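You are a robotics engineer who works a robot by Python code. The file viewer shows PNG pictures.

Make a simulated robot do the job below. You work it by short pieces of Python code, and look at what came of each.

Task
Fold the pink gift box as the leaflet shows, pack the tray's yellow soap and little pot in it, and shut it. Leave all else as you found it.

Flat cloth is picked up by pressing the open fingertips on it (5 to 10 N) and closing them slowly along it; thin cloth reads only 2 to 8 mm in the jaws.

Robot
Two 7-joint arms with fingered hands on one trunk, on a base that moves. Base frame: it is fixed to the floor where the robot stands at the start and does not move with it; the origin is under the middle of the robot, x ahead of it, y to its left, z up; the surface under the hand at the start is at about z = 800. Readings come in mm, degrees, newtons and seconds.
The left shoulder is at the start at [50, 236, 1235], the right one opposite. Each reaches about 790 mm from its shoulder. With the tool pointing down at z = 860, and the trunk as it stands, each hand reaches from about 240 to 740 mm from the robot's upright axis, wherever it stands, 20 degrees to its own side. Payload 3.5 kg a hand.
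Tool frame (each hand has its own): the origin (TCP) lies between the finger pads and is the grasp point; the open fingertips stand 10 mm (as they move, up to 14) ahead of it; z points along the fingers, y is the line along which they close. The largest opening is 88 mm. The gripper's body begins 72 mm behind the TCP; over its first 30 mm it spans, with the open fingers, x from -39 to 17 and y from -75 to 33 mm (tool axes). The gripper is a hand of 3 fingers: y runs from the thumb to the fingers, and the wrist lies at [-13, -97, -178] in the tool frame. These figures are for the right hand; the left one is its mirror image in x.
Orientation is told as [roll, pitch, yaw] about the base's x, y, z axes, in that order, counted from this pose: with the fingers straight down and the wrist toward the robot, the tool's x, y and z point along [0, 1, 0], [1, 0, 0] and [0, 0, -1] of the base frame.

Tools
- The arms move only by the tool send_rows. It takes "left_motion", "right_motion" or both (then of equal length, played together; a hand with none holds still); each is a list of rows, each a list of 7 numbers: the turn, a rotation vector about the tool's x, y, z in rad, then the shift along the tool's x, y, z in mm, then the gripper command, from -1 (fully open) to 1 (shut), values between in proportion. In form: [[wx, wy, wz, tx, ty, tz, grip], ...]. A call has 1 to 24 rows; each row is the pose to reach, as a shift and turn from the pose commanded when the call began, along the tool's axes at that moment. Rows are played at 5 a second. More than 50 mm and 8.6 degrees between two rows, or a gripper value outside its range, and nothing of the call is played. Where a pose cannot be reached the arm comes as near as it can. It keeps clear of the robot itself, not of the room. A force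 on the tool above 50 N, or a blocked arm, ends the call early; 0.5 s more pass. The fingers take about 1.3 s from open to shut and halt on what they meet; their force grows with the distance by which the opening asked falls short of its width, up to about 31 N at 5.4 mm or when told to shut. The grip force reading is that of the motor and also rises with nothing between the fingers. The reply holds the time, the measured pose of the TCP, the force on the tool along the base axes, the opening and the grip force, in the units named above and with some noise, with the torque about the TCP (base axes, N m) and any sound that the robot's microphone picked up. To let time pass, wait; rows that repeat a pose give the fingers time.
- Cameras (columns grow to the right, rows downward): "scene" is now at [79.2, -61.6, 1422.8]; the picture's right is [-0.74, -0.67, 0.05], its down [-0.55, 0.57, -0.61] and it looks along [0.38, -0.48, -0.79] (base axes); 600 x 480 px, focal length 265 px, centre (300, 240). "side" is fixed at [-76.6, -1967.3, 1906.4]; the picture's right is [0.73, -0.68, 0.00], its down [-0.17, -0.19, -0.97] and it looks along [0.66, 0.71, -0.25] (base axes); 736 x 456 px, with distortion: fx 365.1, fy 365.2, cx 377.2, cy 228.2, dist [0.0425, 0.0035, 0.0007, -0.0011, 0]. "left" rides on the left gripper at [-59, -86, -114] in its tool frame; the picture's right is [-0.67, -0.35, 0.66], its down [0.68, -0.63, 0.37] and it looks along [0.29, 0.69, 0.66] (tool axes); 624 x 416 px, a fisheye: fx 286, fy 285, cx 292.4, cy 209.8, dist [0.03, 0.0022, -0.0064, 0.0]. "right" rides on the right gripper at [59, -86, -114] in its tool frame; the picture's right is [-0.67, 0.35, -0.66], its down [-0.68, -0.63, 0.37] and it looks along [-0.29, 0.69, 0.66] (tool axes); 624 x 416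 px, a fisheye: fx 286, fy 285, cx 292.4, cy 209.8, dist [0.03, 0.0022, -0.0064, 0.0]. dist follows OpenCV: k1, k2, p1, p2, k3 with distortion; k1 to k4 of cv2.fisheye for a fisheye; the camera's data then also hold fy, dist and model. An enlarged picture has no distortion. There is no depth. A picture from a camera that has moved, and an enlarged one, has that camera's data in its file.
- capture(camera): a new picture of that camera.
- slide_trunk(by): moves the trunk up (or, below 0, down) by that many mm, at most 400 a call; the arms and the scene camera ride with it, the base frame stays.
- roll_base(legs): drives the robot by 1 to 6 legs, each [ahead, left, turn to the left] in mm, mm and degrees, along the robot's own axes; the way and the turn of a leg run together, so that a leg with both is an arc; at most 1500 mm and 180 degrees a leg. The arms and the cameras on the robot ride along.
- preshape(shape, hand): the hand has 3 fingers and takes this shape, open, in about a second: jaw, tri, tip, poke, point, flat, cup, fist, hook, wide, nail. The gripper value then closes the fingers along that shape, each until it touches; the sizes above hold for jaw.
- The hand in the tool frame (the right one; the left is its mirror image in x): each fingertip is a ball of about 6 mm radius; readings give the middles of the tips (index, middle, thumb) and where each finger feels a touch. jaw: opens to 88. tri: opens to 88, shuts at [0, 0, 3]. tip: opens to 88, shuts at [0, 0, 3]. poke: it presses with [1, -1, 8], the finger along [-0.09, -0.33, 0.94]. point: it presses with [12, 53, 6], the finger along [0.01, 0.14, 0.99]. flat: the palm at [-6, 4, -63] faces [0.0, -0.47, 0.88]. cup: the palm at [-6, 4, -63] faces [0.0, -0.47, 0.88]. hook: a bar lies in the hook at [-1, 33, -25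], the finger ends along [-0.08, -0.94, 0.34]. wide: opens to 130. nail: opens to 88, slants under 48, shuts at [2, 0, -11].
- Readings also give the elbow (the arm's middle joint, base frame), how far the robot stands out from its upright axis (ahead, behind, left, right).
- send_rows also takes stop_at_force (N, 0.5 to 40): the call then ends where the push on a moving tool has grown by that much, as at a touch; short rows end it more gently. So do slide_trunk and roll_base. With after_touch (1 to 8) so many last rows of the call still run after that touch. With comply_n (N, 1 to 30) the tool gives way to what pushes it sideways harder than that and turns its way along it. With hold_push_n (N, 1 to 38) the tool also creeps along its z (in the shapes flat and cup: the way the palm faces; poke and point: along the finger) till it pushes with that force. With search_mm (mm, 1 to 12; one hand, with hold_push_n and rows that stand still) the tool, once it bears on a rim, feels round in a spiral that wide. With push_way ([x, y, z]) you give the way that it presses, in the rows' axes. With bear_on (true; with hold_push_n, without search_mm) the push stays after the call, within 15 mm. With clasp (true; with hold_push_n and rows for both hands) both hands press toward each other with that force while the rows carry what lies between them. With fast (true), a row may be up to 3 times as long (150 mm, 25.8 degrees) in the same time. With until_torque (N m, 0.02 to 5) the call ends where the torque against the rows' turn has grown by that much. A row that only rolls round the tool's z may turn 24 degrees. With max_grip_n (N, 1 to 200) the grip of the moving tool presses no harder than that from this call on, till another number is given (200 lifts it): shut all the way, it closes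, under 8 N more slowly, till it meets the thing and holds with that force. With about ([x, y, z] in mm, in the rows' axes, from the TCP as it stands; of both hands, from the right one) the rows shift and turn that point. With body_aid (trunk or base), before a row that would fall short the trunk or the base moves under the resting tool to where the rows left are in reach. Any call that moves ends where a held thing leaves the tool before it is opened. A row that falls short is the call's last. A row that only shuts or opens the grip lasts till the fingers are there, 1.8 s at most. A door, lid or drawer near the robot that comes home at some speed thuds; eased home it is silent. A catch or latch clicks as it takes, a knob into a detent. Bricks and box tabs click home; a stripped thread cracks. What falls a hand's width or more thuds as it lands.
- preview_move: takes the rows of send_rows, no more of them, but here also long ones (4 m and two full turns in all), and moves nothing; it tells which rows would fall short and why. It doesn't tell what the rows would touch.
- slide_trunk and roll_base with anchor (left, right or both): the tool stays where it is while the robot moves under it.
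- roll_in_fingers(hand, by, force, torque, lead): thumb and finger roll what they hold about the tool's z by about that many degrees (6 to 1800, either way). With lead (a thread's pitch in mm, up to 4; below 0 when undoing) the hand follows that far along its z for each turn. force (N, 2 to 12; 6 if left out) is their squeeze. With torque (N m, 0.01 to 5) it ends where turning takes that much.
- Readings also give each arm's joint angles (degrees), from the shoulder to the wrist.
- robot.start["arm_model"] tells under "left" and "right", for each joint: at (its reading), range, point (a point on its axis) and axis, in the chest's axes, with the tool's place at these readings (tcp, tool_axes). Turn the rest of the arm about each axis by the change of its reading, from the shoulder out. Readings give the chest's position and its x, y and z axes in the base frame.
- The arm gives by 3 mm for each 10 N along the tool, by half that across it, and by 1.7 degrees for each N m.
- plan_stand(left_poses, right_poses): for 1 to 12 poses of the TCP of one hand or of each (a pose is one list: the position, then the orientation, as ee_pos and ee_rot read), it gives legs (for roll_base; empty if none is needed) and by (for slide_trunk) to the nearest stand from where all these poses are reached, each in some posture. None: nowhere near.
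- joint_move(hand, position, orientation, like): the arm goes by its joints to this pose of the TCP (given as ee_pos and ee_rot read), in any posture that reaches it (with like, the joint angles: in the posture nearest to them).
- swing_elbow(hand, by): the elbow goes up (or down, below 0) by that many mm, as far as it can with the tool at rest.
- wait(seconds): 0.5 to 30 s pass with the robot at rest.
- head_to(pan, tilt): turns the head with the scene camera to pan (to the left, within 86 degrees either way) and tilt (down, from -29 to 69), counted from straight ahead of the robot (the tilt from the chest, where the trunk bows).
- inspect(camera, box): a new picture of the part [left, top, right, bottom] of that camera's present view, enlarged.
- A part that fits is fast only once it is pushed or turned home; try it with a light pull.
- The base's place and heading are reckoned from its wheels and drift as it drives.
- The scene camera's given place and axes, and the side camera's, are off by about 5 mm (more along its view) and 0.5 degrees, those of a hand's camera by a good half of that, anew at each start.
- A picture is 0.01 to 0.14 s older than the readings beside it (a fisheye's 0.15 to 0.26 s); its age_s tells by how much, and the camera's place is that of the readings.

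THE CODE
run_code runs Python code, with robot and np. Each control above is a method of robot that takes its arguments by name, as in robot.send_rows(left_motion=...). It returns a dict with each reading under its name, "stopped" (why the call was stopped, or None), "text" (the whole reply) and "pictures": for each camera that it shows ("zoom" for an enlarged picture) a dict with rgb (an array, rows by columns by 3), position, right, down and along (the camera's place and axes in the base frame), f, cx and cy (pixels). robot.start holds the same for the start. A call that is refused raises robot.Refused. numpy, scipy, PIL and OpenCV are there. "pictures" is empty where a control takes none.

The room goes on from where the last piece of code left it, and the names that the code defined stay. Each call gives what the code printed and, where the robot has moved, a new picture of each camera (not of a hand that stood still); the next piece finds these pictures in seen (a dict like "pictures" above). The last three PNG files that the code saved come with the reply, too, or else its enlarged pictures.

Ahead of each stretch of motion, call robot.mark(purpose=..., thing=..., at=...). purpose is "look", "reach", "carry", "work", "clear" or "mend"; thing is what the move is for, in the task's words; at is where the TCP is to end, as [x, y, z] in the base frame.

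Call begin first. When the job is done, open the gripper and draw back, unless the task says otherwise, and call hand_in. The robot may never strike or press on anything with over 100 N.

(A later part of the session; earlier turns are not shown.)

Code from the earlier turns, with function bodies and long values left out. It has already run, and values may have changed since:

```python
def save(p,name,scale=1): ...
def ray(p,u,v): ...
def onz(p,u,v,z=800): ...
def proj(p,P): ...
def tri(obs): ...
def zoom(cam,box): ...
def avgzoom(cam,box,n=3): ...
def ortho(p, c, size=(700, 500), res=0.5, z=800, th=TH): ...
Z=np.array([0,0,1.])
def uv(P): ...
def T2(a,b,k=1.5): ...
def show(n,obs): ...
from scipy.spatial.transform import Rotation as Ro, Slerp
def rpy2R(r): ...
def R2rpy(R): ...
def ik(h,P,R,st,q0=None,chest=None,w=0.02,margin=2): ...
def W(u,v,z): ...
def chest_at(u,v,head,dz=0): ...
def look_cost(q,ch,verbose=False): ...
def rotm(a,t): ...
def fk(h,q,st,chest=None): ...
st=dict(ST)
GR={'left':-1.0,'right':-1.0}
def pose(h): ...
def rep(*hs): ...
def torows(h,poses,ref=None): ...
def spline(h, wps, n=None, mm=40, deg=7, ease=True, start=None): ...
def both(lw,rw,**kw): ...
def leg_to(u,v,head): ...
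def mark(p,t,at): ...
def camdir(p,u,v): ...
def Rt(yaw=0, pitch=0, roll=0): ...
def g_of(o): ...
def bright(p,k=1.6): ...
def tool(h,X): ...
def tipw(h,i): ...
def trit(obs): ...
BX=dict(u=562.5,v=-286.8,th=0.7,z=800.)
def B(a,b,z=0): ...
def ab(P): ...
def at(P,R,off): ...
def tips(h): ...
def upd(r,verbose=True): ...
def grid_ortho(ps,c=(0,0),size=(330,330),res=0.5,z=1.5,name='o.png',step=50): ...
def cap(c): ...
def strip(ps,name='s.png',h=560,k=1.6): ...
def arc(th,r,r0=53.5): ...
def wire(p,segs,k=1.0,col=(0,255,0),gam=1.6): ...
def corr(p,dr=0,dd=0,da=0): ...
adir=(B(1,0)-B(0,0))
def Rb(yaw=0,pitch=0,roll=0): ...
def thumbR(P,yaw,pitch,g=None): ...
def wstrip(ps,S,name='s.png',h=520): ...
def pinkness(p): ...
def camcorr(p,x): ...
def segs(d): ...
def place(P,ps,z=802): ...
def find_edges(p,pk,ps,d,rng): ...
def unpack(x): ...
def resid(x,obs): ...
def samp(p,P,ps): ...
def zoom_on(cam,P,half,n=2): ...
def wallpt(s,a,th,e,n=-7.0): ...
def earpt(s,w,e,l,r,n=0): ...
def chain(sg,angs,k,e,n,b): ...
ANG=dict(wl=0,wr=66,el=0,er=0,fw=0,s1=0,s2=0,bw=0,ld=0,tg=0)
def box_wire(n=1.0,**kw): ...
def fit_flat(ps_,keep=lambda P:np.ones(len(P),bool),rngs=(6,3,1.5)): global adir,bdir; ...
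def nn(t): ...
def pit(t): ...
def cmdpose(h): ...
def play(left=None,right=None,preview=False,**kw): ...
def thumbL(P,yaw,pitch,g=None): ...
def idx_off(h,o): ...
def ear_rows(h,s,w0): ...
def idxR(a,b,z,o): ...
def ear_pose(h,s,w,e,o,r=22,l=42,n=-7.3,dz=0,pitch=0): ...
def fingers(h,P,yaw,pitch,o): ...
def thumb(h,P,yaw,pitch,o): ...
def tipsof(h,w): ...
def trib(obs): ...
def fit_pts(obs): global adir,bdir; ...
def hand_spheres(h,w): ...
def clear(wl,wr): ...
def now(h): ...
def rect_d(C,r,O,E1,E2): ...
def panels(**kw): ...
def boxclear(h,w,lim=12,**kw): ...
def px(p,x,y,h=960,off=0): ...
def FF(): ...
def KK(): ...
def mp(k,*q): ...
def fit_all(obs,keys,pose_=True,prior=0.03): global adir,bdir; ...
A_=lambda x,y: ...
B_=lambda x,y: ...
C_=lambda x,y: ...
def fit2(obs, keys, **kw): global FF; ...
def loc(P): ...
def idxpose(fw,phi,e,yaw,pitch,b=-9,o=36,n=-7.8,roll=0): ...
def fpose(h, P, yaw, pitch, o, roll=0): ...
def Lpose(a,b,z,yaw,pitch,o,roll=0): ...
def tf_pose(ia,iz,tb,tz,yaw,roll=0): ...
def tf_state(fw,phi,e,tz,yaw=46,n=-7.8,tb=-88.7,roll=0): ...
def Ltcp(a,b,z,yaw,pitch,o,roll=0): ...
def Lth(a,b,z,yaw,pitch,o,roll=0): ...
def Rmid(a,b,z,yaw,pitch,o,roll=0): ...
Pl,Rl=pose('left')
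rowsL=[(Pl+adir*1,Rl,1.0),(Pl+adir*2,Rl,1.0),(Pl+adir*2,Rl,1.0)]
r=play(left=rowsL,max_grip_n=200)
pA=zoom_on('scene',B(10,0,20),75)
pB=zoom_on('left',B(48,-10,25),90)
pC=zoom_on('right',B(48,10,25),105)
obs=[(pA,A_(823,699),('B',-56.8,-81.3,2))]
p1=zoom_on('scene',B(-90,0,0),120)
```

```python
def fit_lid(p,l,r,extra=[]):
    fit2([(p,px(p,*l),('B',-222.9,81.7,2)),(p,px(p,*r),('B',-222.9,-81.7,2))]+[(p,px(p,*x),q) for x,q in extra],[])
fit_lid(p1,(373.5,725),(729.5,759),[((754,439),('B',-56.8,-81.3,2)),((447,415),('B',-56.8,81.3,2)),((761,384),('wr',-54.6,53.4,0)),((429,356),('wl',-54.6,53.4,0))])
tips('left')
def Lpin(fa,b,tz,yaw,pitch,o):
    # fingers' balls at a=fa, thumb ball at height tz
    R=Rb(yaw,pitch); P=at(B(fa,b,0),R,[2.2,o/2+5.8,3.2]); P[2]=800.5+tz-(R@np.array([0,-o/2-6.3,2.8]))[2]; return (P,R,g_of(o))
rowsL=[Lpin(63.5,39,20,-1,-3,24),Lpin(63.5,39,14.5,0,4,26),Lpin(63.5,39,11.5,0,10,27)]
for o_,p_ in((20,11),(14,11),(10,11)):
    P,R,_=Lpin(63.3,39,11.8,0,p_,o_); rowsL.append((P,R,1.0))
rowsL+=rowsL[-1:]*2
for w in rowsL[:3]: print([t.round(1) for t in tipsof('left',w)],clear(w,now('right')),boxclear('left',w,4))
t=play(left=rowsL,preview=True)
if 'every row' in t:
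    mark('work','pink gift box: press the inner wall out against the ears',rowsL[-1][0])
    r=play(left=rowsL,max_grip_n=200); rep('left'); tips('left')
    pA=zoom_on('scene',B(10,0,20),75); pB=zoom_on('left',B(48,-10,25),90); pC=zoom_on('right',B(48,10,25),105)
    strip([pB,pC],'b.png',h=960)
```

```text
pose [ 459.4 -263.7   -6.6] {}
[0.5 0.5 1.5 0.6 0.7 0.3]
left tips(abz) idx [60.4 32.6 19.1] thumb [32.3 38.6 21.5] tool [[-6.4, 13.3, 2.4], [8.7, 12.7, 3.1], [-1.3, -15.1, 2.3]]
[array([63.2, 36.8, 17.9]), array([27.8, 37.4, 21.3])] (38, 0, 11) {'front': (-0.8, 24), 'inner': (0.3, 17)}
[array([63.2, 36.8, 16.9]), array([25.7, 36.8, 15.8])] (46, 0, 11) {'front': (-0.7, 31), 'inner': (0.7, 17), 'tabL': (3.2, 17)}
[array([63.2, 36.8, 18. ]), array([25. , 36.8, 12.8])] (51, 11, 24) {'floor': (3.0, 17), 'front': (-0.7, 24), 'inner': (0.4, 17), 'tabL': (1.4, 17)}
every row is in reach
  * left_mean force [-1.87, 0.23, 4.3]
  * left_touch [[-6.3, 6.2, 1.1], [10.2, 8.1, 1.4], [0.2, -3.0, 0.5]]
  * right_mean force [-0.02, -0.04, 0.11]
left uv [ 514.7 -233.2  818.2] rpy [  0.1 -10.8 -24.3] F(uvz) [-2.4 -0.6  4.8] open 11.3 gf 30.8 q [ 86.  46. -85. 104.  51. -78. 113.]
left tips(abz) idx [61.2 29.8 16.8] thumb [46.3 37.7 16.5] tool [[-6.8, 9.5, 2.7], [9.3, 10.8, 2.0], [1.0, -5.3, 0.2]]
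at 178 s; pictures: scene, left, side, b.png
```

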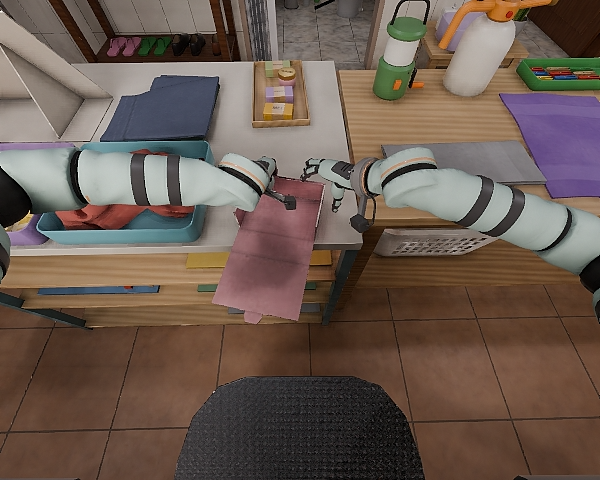

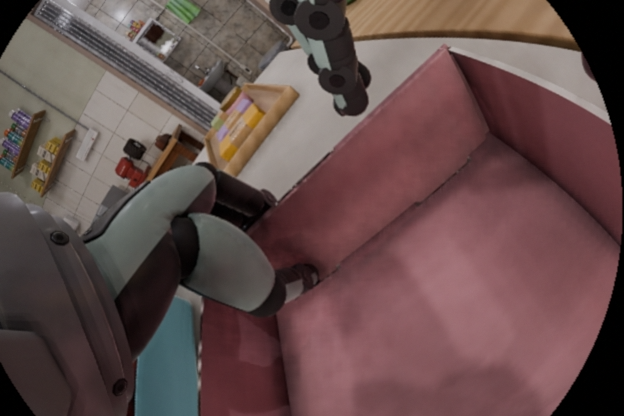

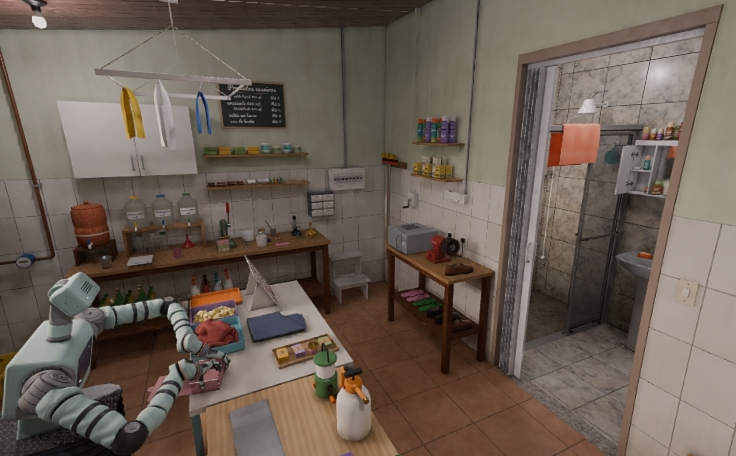

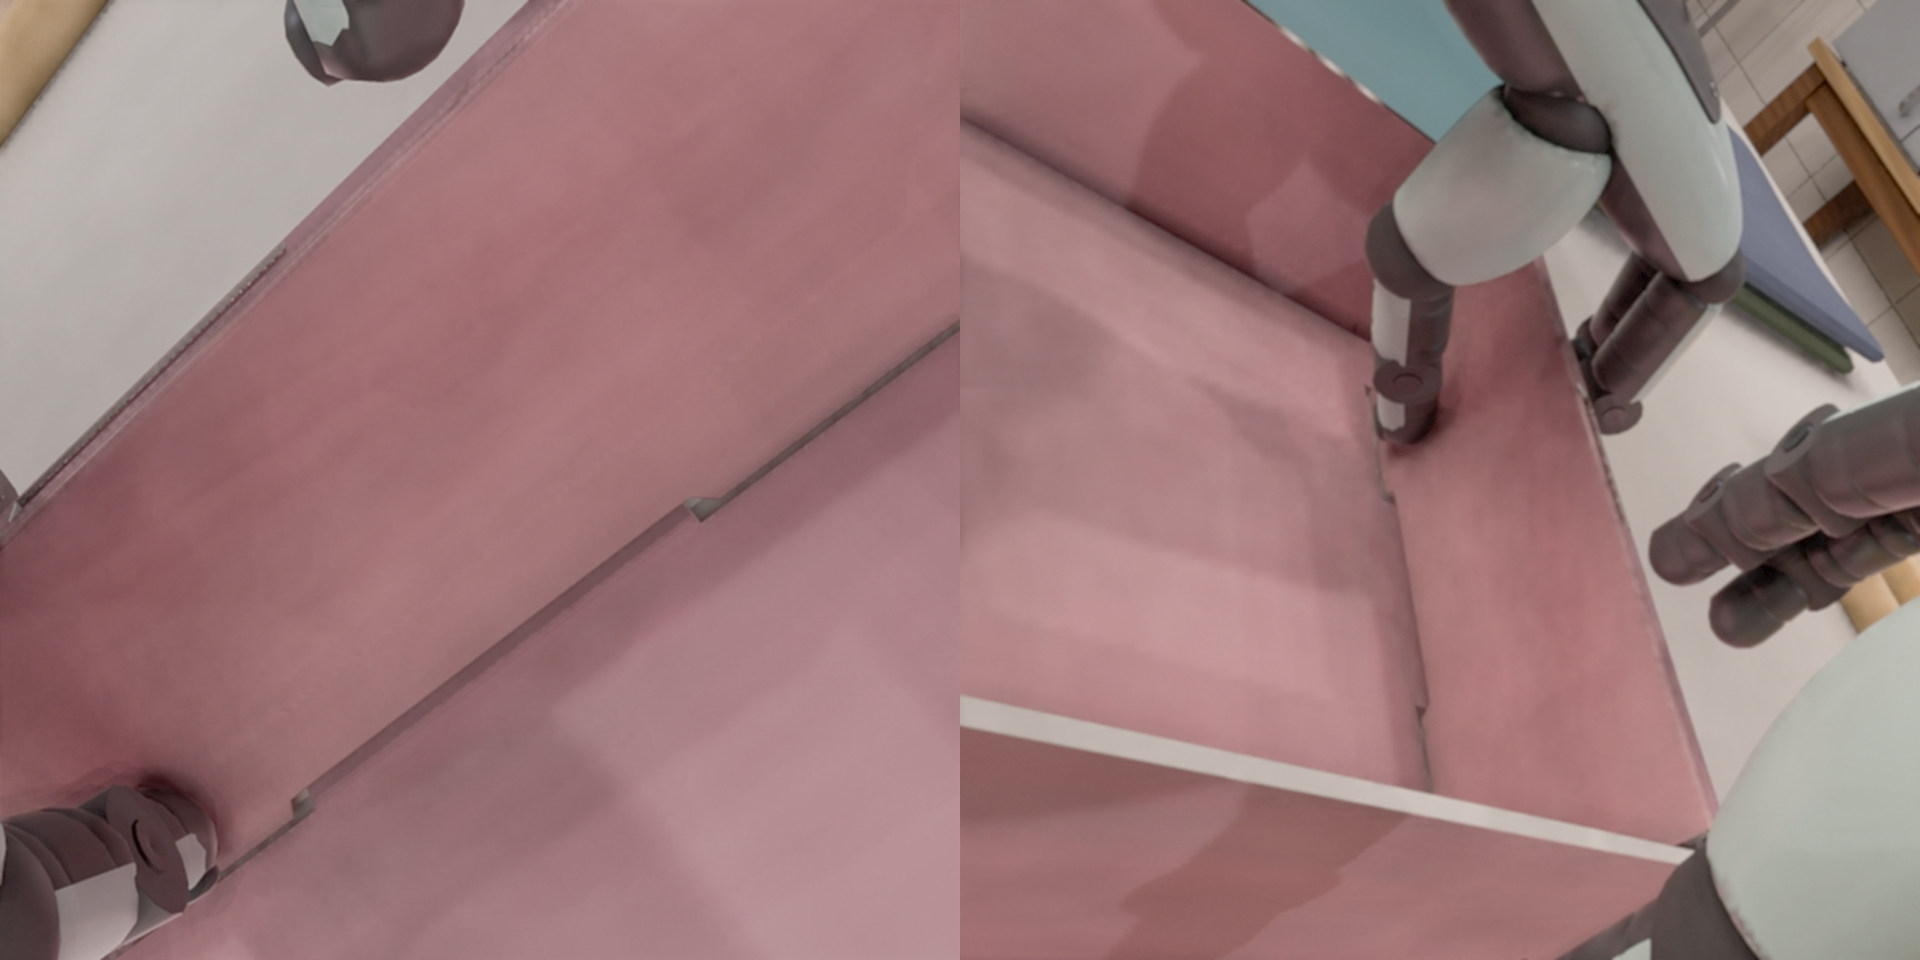

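```python
BX['th']=-12
ANG.update(fw=90,s1=60,s2=120)
p1=zoom_on('scene',B(-80,0,0),120); strip([p1],'a.png',h=960)
pB=zoom_on('left',B(45,-35,30),85); pC=zoom_on('right',B(20,-20,35),125); strip([pB,pC],'b.png',h=960)
```

```text
at 178 s; pictures: a.png, b.png
```

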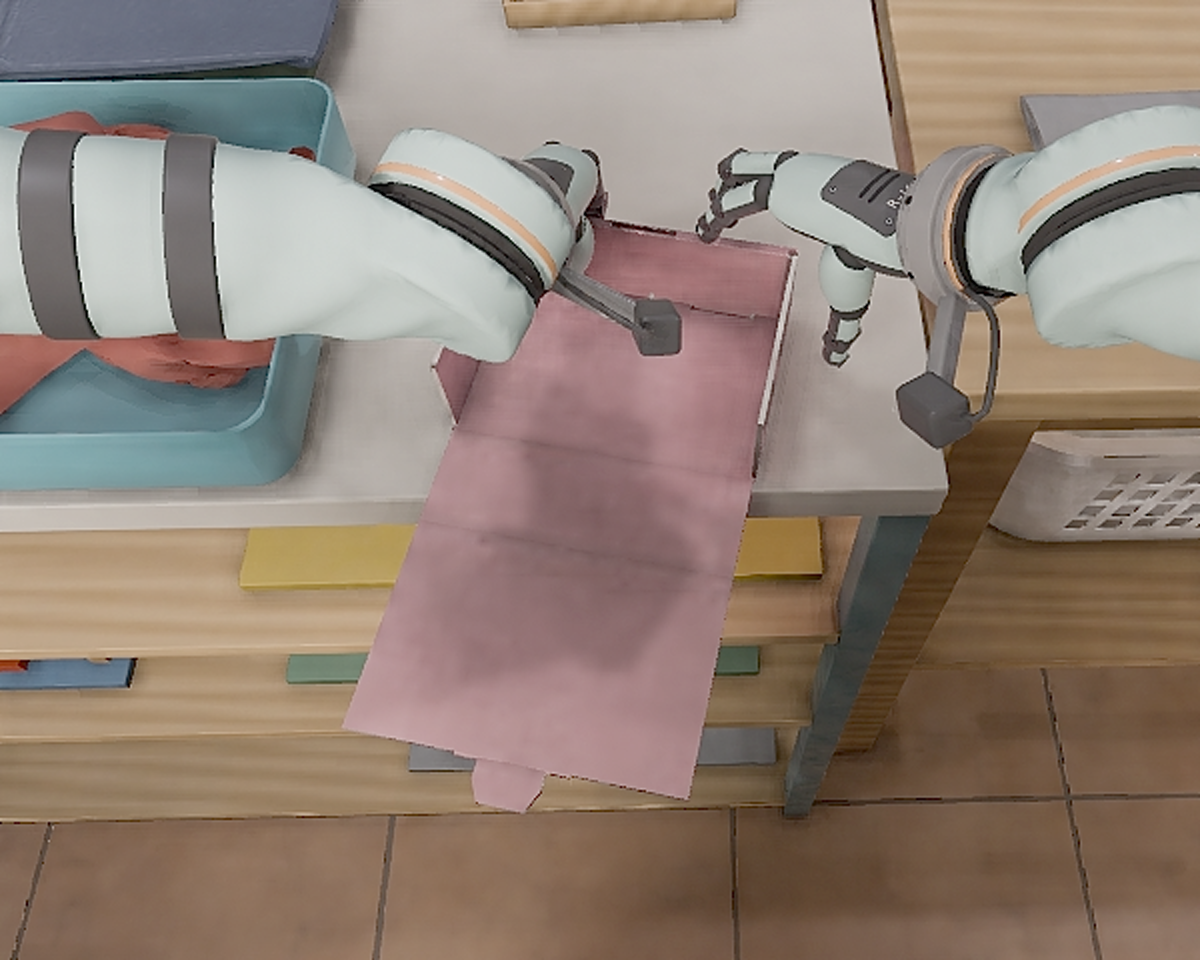

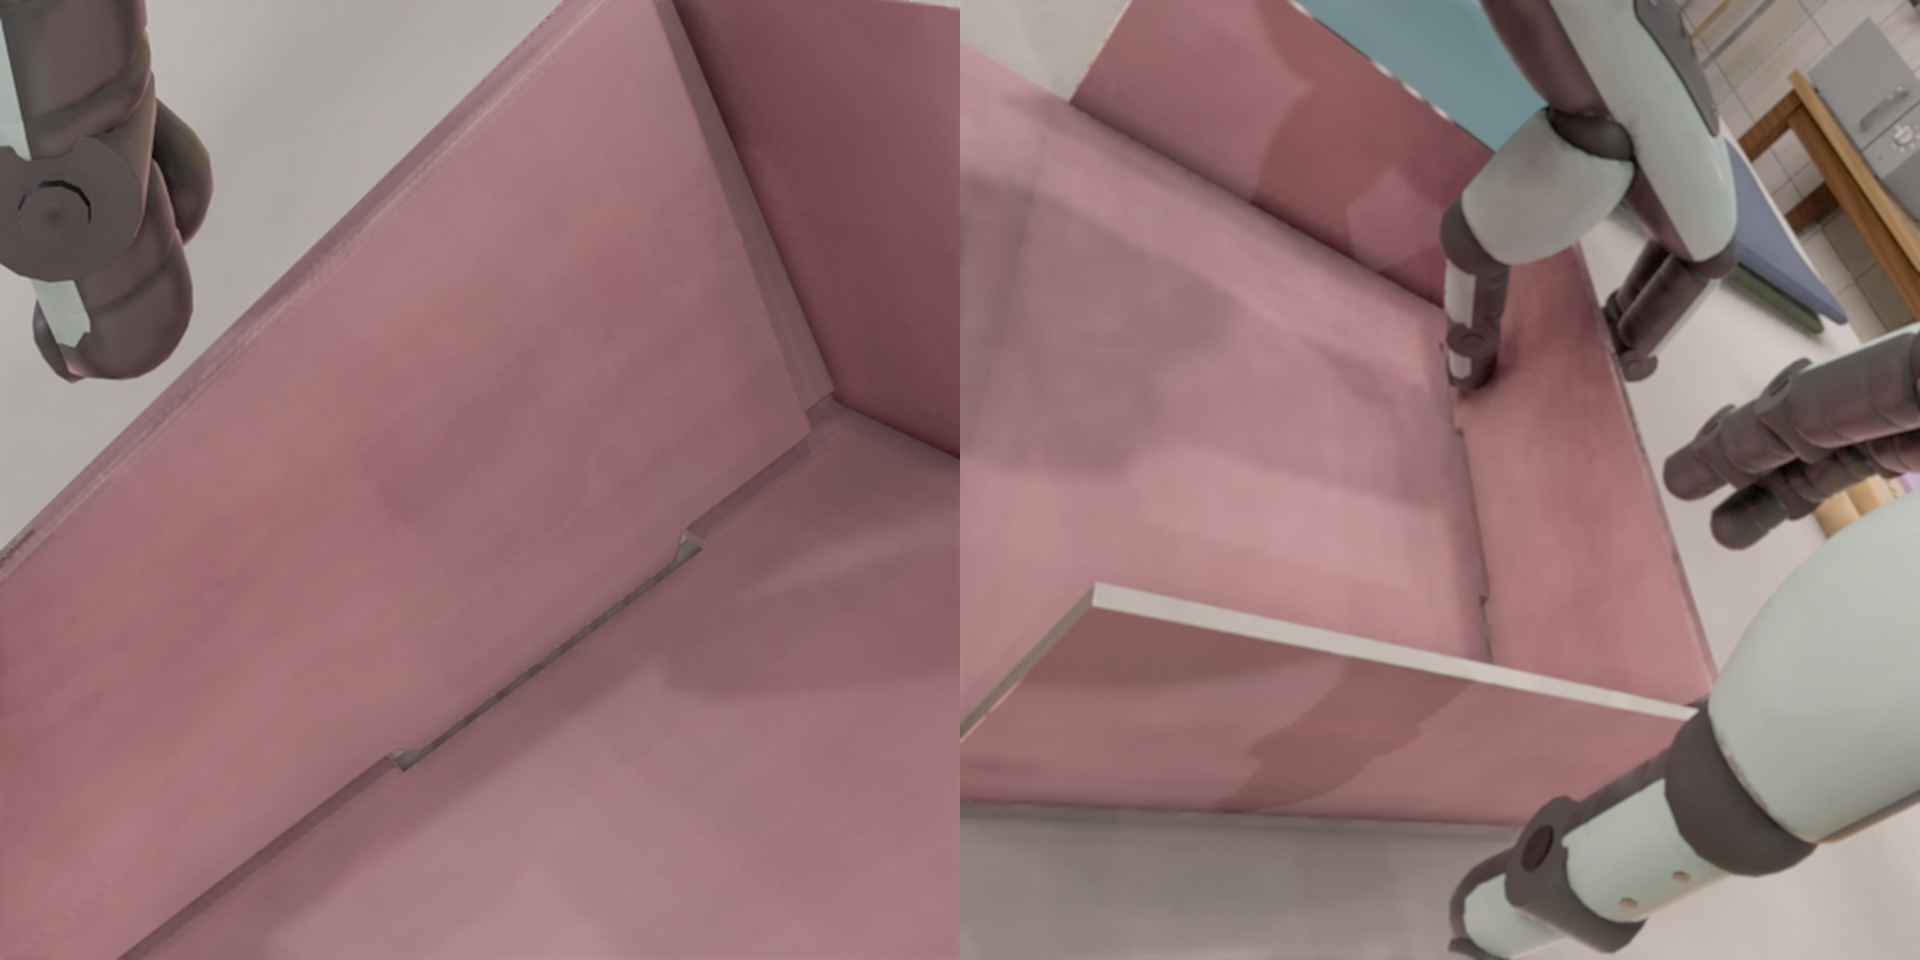

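```python
P_=lambda x,y:px(p1,x,y)
obs=[(p1,P_(342.5,727),('B',-222.9,81.7,2)),(p1,P_(690,799),('B',-222.9,-81.7,2)),(p1,P_(752,478),('B',-56.8,-81.3,2)),(p1,P_(455,425),('B',-56.8,81.3,2)),(p1,P_(761,424),('wr',-54.6,53.4,0)),(p1,P_(433,367),('wl',-54.6,53.4,0)),(p1,P_(793,257),('wr',53,53.4,0)),
(pC,C_(1096,595),('wr',-54.6,53.4,0)),(pC,C_(1070,101),('B',-54.6,81,2.5)),(pC,C_(1489,595),('F',2,52,-1.25,-27.5)),(pC,C_(1462,427),('F',2,52,-1.25,27.5)),
(pB,B_(404,770),('B',48.2,-26.5,2.5)),(pB,B_(703,548),('B',48.2,-63.3,2.5))]
fit_all(obs,['wl','wr']); tips('left'); tips('right')
print(ab(chain(1,FF(),2,0,0,0)))
wstrip([pB,pC],box_wire(0),'b.png',h=960)
def Ridx(a,b,z,yaw,pitch,roll=0):
    R=Rb(yaw,pitch,roll); return (at(B(a,b,z),R,[5.5,44.5,3.1]),R,GR['right'])
for yaw,pitch,roll in[(55,18,0),(50,10,0),(45,5,0)]:
    w=Ridx(50.3,-40,64,yaw,pitch,roll); print([t.round(0) for t in tipsof('right',w)],ab(w[0]+w[1]@[-9.5,45,3.2]).round(0),clear(now('left'),w),boxclear('right',w,8))
```

```text
pose [ 456.3 -259.9  -12.4] {'wl': 89.3, 'wr': 88.8}
[0.9 0.5 1.7 2.5 0.2 0.8 1.1 2.2 0.8 3.1 2.6 0.5 1.8]
left tips(abz) idx [61.7 32.9 16.8] thumb [46.  39.2 16.5] tool [[-6.8, 9.5, 2.7], [9.3, 10.8, 2.0], [1.0, -5.3, 0.2]]
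right tips(abz) idx [ 45.1 -37.3  68.7] thumb [   3.5 -112.3   40.9] tool [[6.3, 44.1, 3.1], [-9.7, 45.1, 3.9], [0.0, -45.9, 3.3]]
[51.1  0.  57.6]
[array([ 55., -43.,  64.]), array([   6., -113.,   38.])] [ 63. -48.  64.] (55, 0, 11) {'front': (2.8, 24), 'inner': (-1.7, 24), 'earR': (2.6, 24)}
[array([ 55., -44.,  64.]), array([  -2., -111.,   50.])] [ 62. -49.  64.] (53, 0, 11) {'front': (2.7, 31), 'inner': (-1.7, 24), 'earR': (2.6, 24)}
[array([ 54., -44.,  64.]), array([  -9., -107.,   58.])] [ 61. -50.  64.] (52, 0, 10) {'front': (2.3, 31), 'inner': (-1.7, 24), 'earR': (2.6, 24)}
at 178 s; pictures: b.png
```

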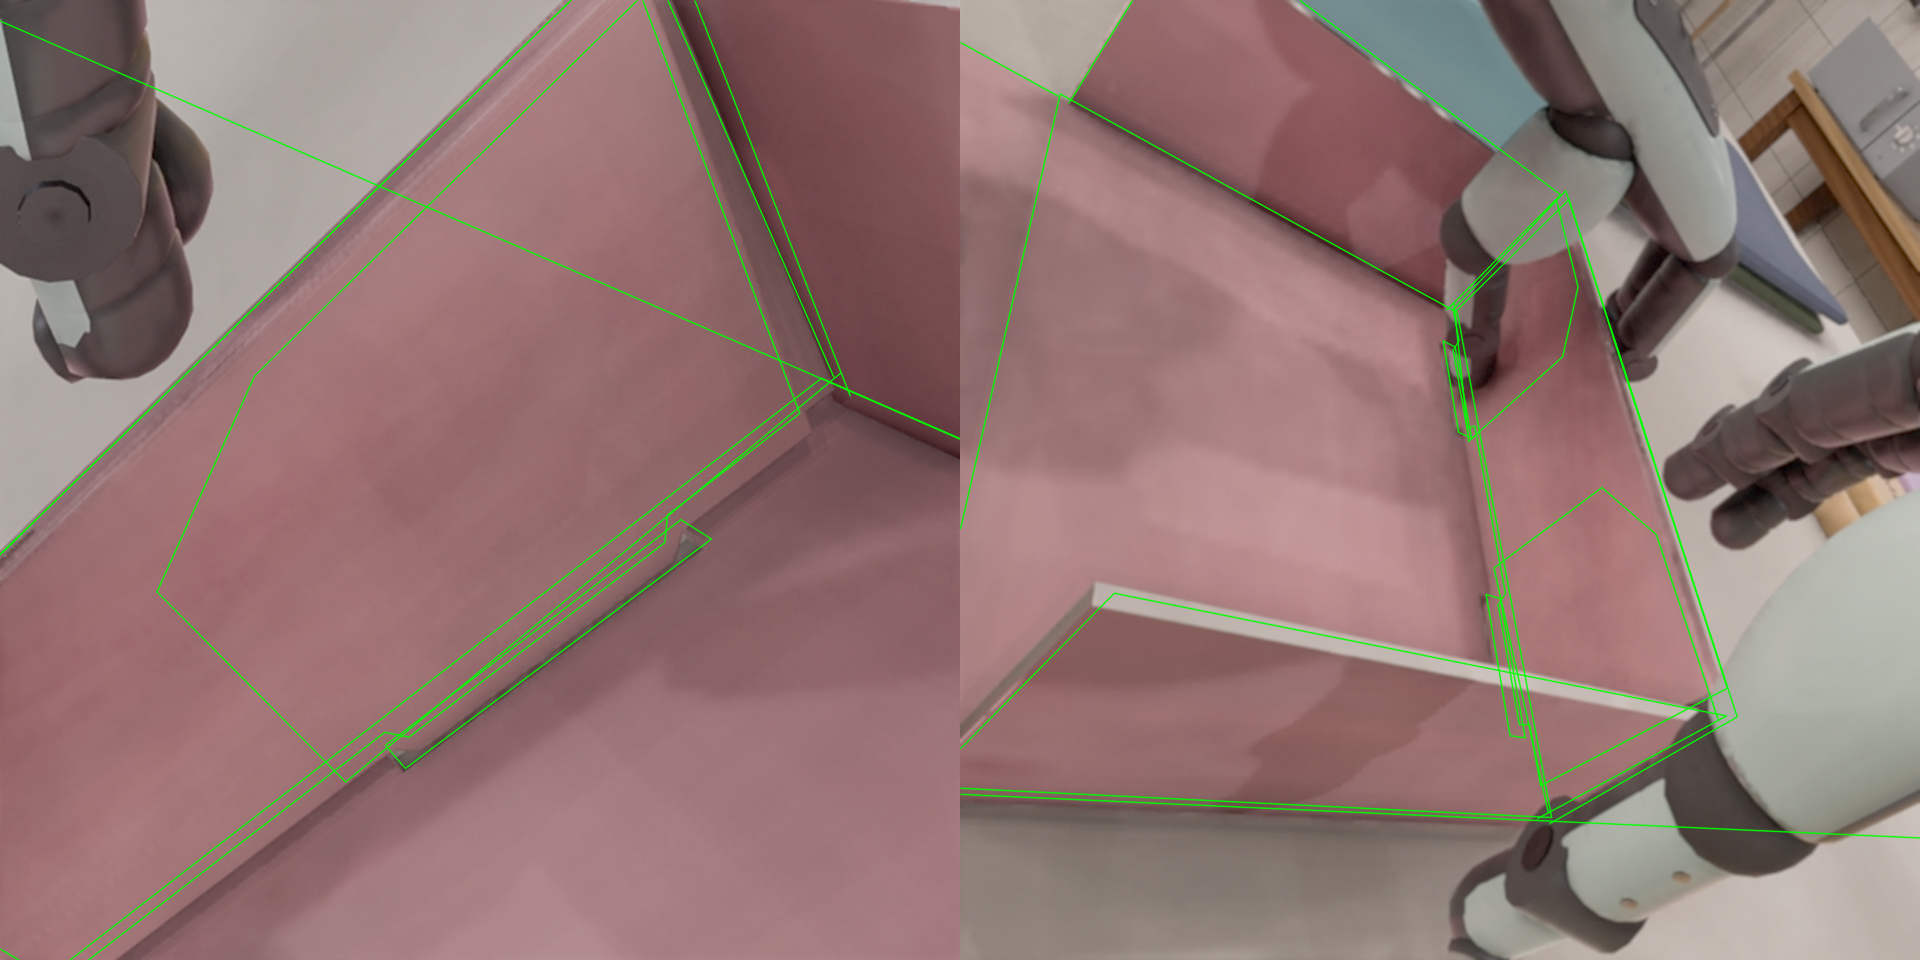

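```python
rowsR=[Ridx(48.5,-39,68,56,13),Ridx(49.8,-40,65,55,10)]
Pl,Rl=cmdpose('left')
mark('work','pink gift box: press the top of the inner wall down',Ridx(49.8,-40,58,55,10)[0])
r=play(left=[(Pl,Rl,1.0)]*2,right=rowsR,max_grip_n=10)
rowsR=[Ridx(49.8,-40,z,55,10) for z in (61,57.5,54.5,52,50.5)]
r=play(right=rowsR,stop_at_force=32); rep(); tips('left'); tips('right')
pB=zoom_on('left',B(45,-25,30),85); pC=zoom_on('right',B(45,0,30),95); strip([pB,pC],'b.png',h=960)
```

```text
* left_touch [[-3.8, 5.5, 0.6], [9.5, 7.0, 1.4], [2.0, -3.0, 1.7]]
  * left_touch [[-5.3, 6.5, 0.6], [9.7, 6.8, 1.8], [0.8, -2.6, 1.2]]
  * right_touch [[5.0, 51.2, 5.7], [-7.0, 44.6, 6.8], None]
  * heard click, click
left uv [ 516.5 -234.   818.5] rpy [  0.1 -10.9 -24.1] F(uvz) [ 3.7 -0.2  2.7] open 11.9 gf 10.3 q [ 86.  45. -85. 104.  51. -78. 112.]
right uv [ 466.2 -341.3  852.7] rpy [  0.  -11.4  25.3] F(uvz) [-2.1 -1.9 13.3] open 79.1 gf 0.0 q [ 65.  50. -56. 112.  63. -62.  51.]
left tips(abz) idx [62.6 33.7 18.2] thumb [45.  38.3 15.5] tool [[-5.5, 8.8, 1.5], [9.3, 11.2, 2.9], [0.8, -8.4, 0.9]]
right tips(abz) idx [ 49.5 -36.2  57.9] thumb [   2.  -113.5   40.7] tool [[5.2, 46.8, 3.6], [-10.0, 46.9, 2.9], [0.0, -45.4, 2.6]]
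at 180 s; pictures: scene, right, side, b.png
```

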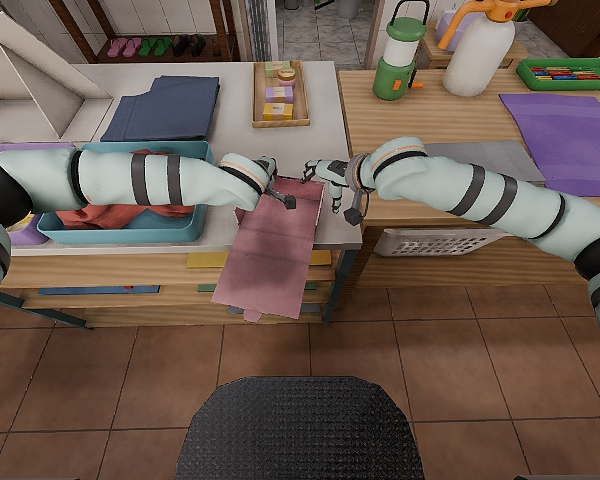

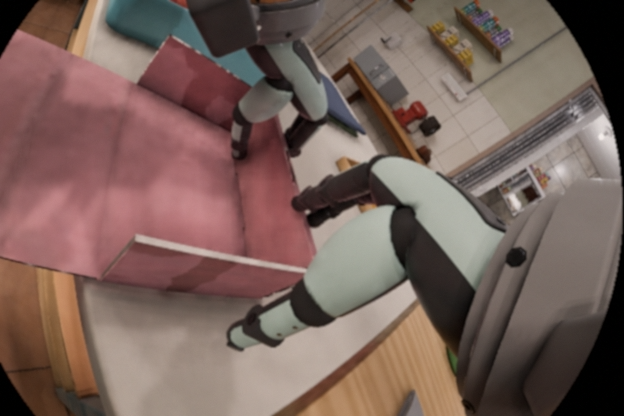

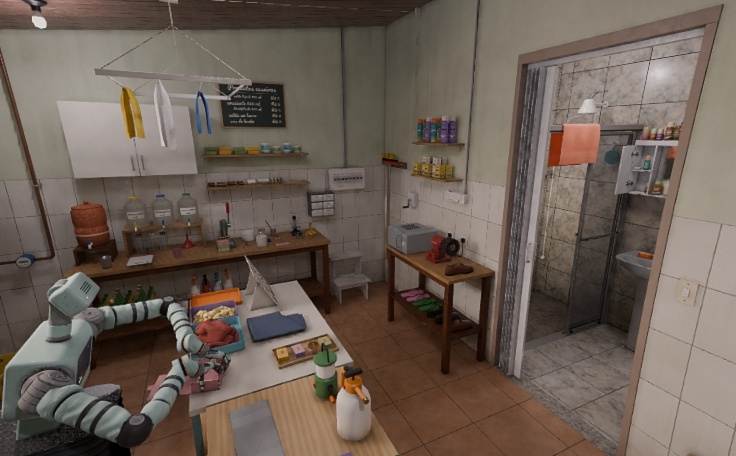

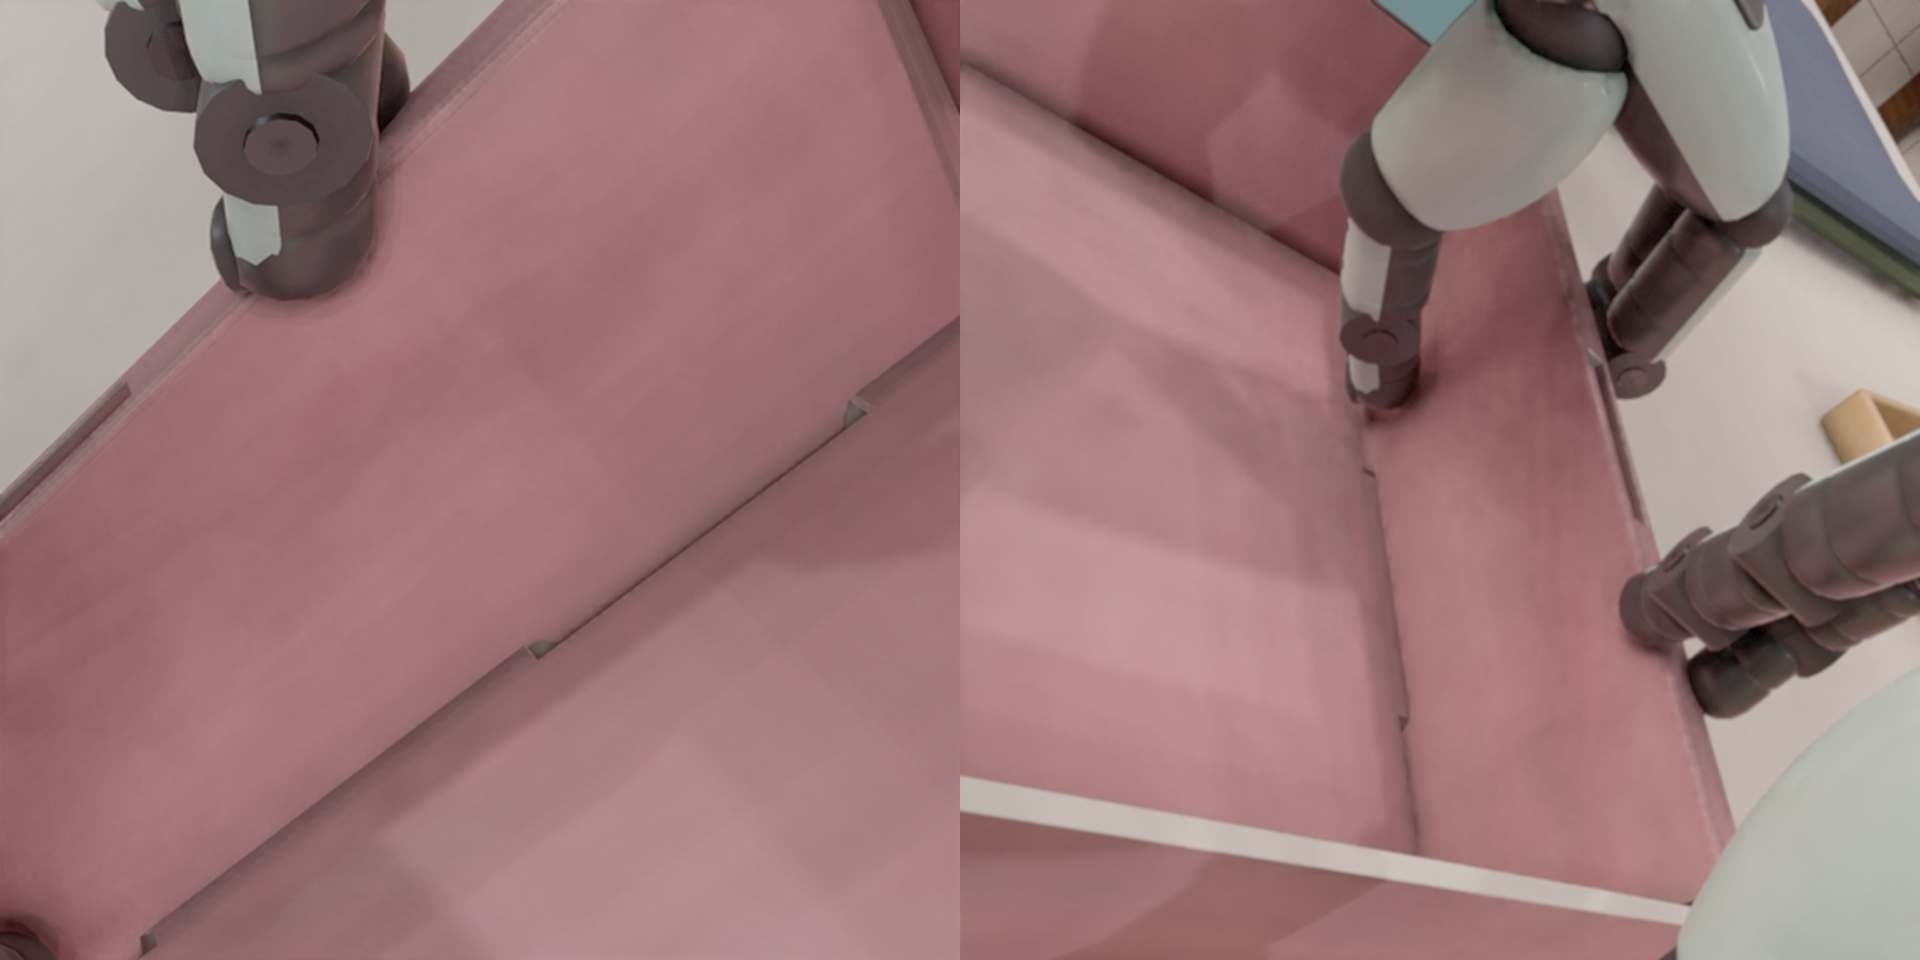

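```python
Pc,Rc=cmdpose('right')
rowsR=[(Pc+adir*1.2-Z*2.5,Rc,GR['right']),(Pc+adir*1.5-Z*5.5,Rc,GR['right'])]
r=play(right=rowsR,stop_at_force=18); rep(); tips('right')
pB=zoom_on('left',B(45,-25,30),85); pC=zoom_on('right',B(45,0,30),95); strip([pB,pC],'b.png',h=960)
```

```text
* left_touch [[-4.5, 6.3, 1.7], [10.6, 7.6, 1.9], [0.9, -2.0, 1.8]]
  * right_touch [[5.7, 52.8, 6.4], [-7.0, 45.2, 7.0], None]
left uv [ 516.5 -233.9  818.4] rpy [  0.1 -10.9 -24.1] F(uvz) [ 3.3 -1.6  2.2] open 11.8 gf 9.7 q [ 86.  45. -86. 104.  51. -78. 112.]
right uv [ 468.2 -341.7  852.4] rpy [  0.2 -12.3  25.3] F(uvz) [-3.4 -2.2 21.2] open 77.8 gf 0.0 q [ 64.  50. -55. 112.  62. -61.  50.]
right tips(abz) idx [ 51.5 -35.2  60. ] thumb [   4.2 -113.3   39.7] tool [[5.8, 47.9, 2.2], [-10.0, 46.9, 2.9], [0.0, -45.4, 2.6]]
at 181 s; pictures: scene, side, b.png
```

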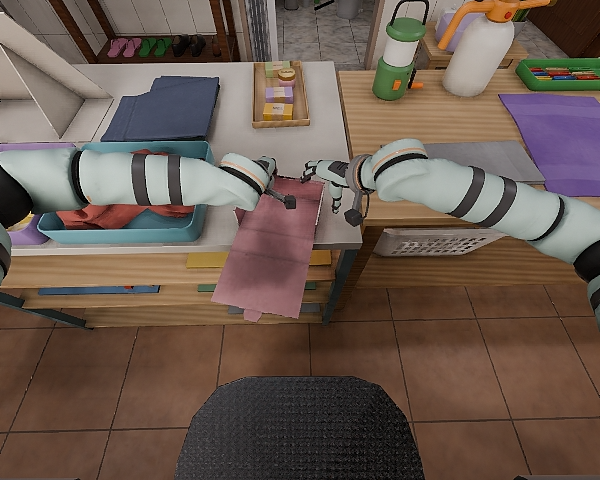

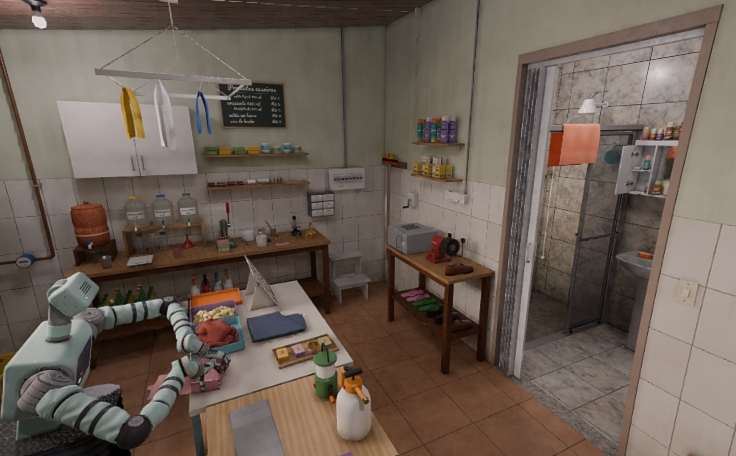

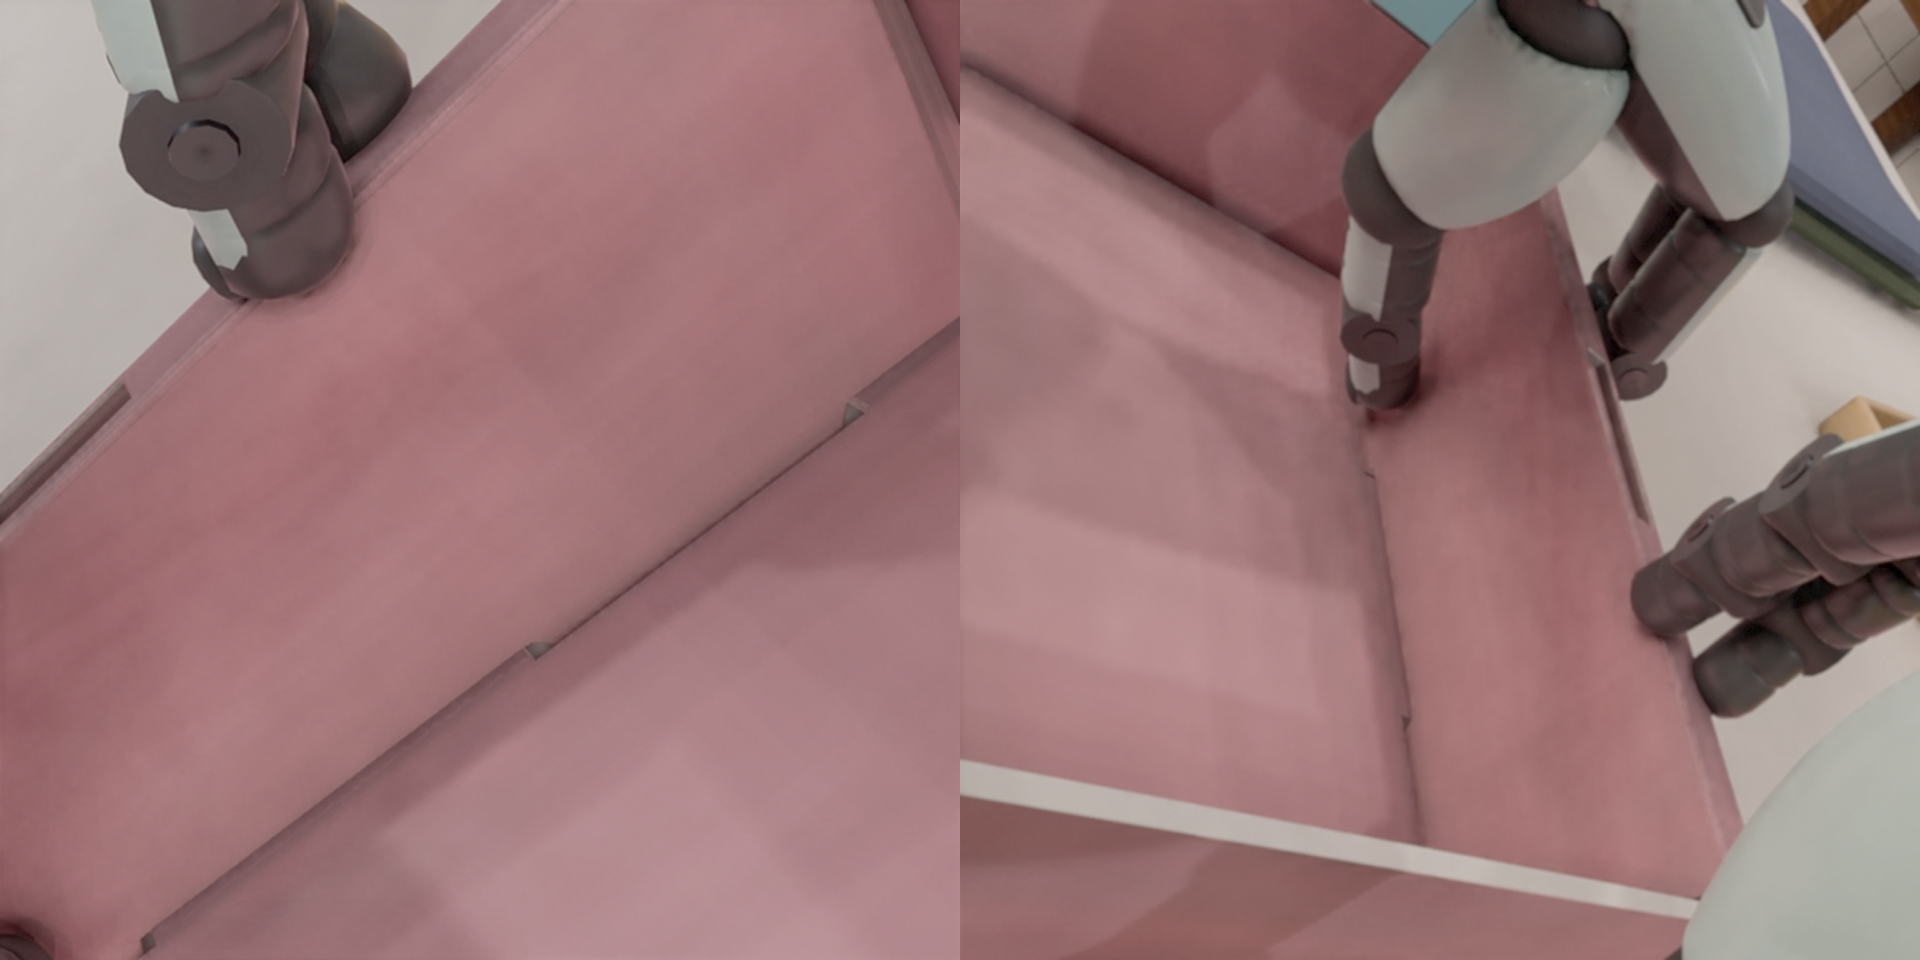

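```python
ANG.update(fw=90,s1=80,s2=100,phi=180,wl=89,wr=89,el=90,er=90)
Pl,Rl=pose('left'); loc_=ab(Pl); BX0=dict(BX)
BX.update(u=582.0,v=-262.0,th=0.0); adir=B(1,0)-B(0,0); bdir=B(0,1)-B(0,0)
Q=Ro.from_euler('z',-BX0['th'],degrees=True).as_matrix()
Pe=B(*loc_)+Z*0.3; Re=Q@Rl; print(loc_,uv(Pe))
def Rth(a,b,z,yaw,pitch,o,roll=0):
    R=Rb(yaw,pitch,roll); return (at(B(a,b,z),R,[0,-o/2-6.3,2.8]),R,g_of(o))
HT=-224.2
Pr,Rr=pose('right')
lw=[(Pl+(Pe-Pl)*0.02+Z*0.3,Rl,1.0),(Pe,Re,1.0)]
rw=[(Pr+Z*32,Rr,GR['right']),(W(410,-300,880),Rb(36,16),g_of(55)),Rth(HT-38,0,28,30,19,42)]
rowsR=spline('right',rw); n_=len(rowsR)
rowsL=[(Pl,Rl,1.0)]+spline('left',lw[1:],n=n_-1)
for a_,b_ in zip(rowsL,rowsR): print(uv(a_[0]).round(0),uv(b_[0]).round(0),[t.round(0) for t in tipsof('right',b_)],clear(a_,b_))
t=play(left=rowsL,right=rowsR,preview=True)
for w in [Rth(HT-28,0,-9,30,19,42),Rth(HT-8,-35,-14,35,45,42),Rth(HT-8,-35,-14,45,45,42)]:
    q,e_=ik('right',w[0],w[1],st); print(q.round(0),round(e_,1),[uv(x).round(0) for x in fk('right',q,st)[2][3::2]])
t=play(right=[rowsR[-1],Rth(HT-28,0,-9,30,19,42),Rth(HT-8,-35,-14,35,45,42),Rth(HT-8,-35,-14,45,45,42)],preview=True)
BX1=dict(BX)
```

```text
[53.1 38.4 17.9] [ 635.1 -223.6  818.7]
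[ 516. -234.  818.] [ 468. -342.  884.] [array([-81., -50.,  90.]), array([-146., -109.,   72.])] (49, 11, 24)
[ 537. -232.  818.] [ 452. -330.  884.] [array([-100.,  -43.,   90.]), array([-160.,  -93.,   72.])] (25, 0, 19)
[ 562. -230.  819.] [ 414. -303.  880.] [array([-141.,  -21.,   86.]), array([-194.,  -60.,   69.])] (-25, 1, 27)
[ 589. -228.  819.] [ 386. -282.  872.] [array([-171.,   -3.,   78.]), array([-221.,  -37.,   61.])] (35, 1, 27)
[ 614. -225.  819.] [ 361. -264.  857.] [array([-197.,   13.,   62.]), array([-244.,  -16.,   46.])] (78, 7, 27)
[ 635. -224.  819.] [ 341. -250.  840.] [array([-218.,   25.,   45.]), array([-262.,   -0.,   29.])] (117, 7, 27)
every row is in reach
[ 44.  25. -60. 124.  25. -91.  80.] 0.0 [array([ 189., -607.,  856.]), array([ 228., -335.,  940.])]
[ 15.  25. -44. 124. -11. -38.  50.] 0.0 [array([  47., -637.,  808.]), array([ 212., -409.,  865.])]
[ 18.  30. -42. 122.   7. -29.  33.] 0.0 [array([  64., -658.,  820.]), array([ 234., -431.,  865.])]
every row is in reach
at 181 s; pictures: scene, side
```

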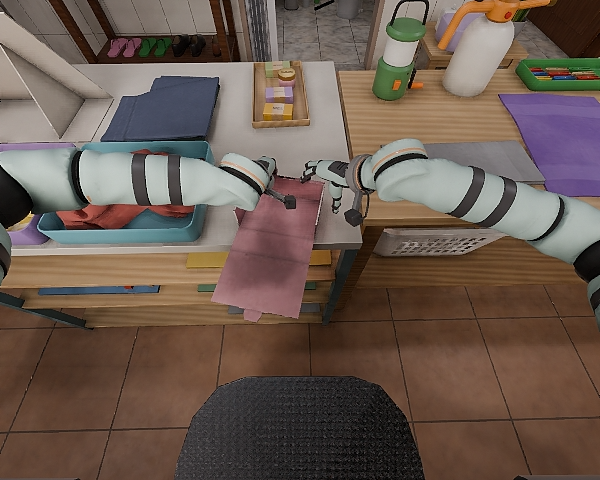

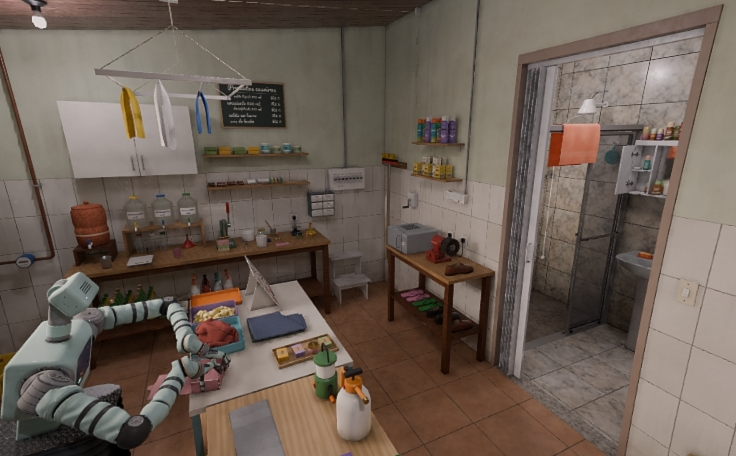

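```python
rw=[(Pr+Z*30-bdir*6,Rr,GR['right']),(W(415,-350,880),Rb(38,15),g_of(60)),(W(362,-305,866),Rb(33,17),g_of(46)),Rth(HT-38,0,28,30,19,42)]
rowsR=spline('right',rw); n_=len(rowsR)
rowsL=[(Pl,Rl,1.0)]+spline('left',lw[1:],n=n_-1)
cl=[clear(a_,b_)[0] for a_,b_ in zip(rowsL,rowsR)]; print(cl,[uv(b_[0]).round(0) for b_ in rowsR])
t=play(left=rowsL,right=rowsR,preview=True)
if 'every row' in t and min(cl)>20:
    mark('carry','pink gift box: slide it on until only the tongue end overhangs',rowsL[-1][0])
    r=play(left=rowsL,right=rowsR,max_grip_n=25); rep(); tips('left'); tips('right')
    p1=zoom_on('scene',B(-80,0,0),120); wstrip([p1],box_wire(0),'a.png',h=960)
    pB=zoom_on('left',B(45,-25,30),85); pC=zoom_on('right',B(HT,0,0),90); strip([pB,pC],'b.png',h=960)
```

```text
[54, 35, 8, 31, 70, 95, 117] [array([ 469., -347.,  881.]), array([ 446., -350.,  882.]), array([ 409., -348.,  879.]), array([ 378., -327.,  873.]), array([ 360., -299.,  864.]), array([ 349., -273.,  852.]), array([ 341., -250.,  840.])]
every row is in reach
at 181 s; pictures: scene, side
```

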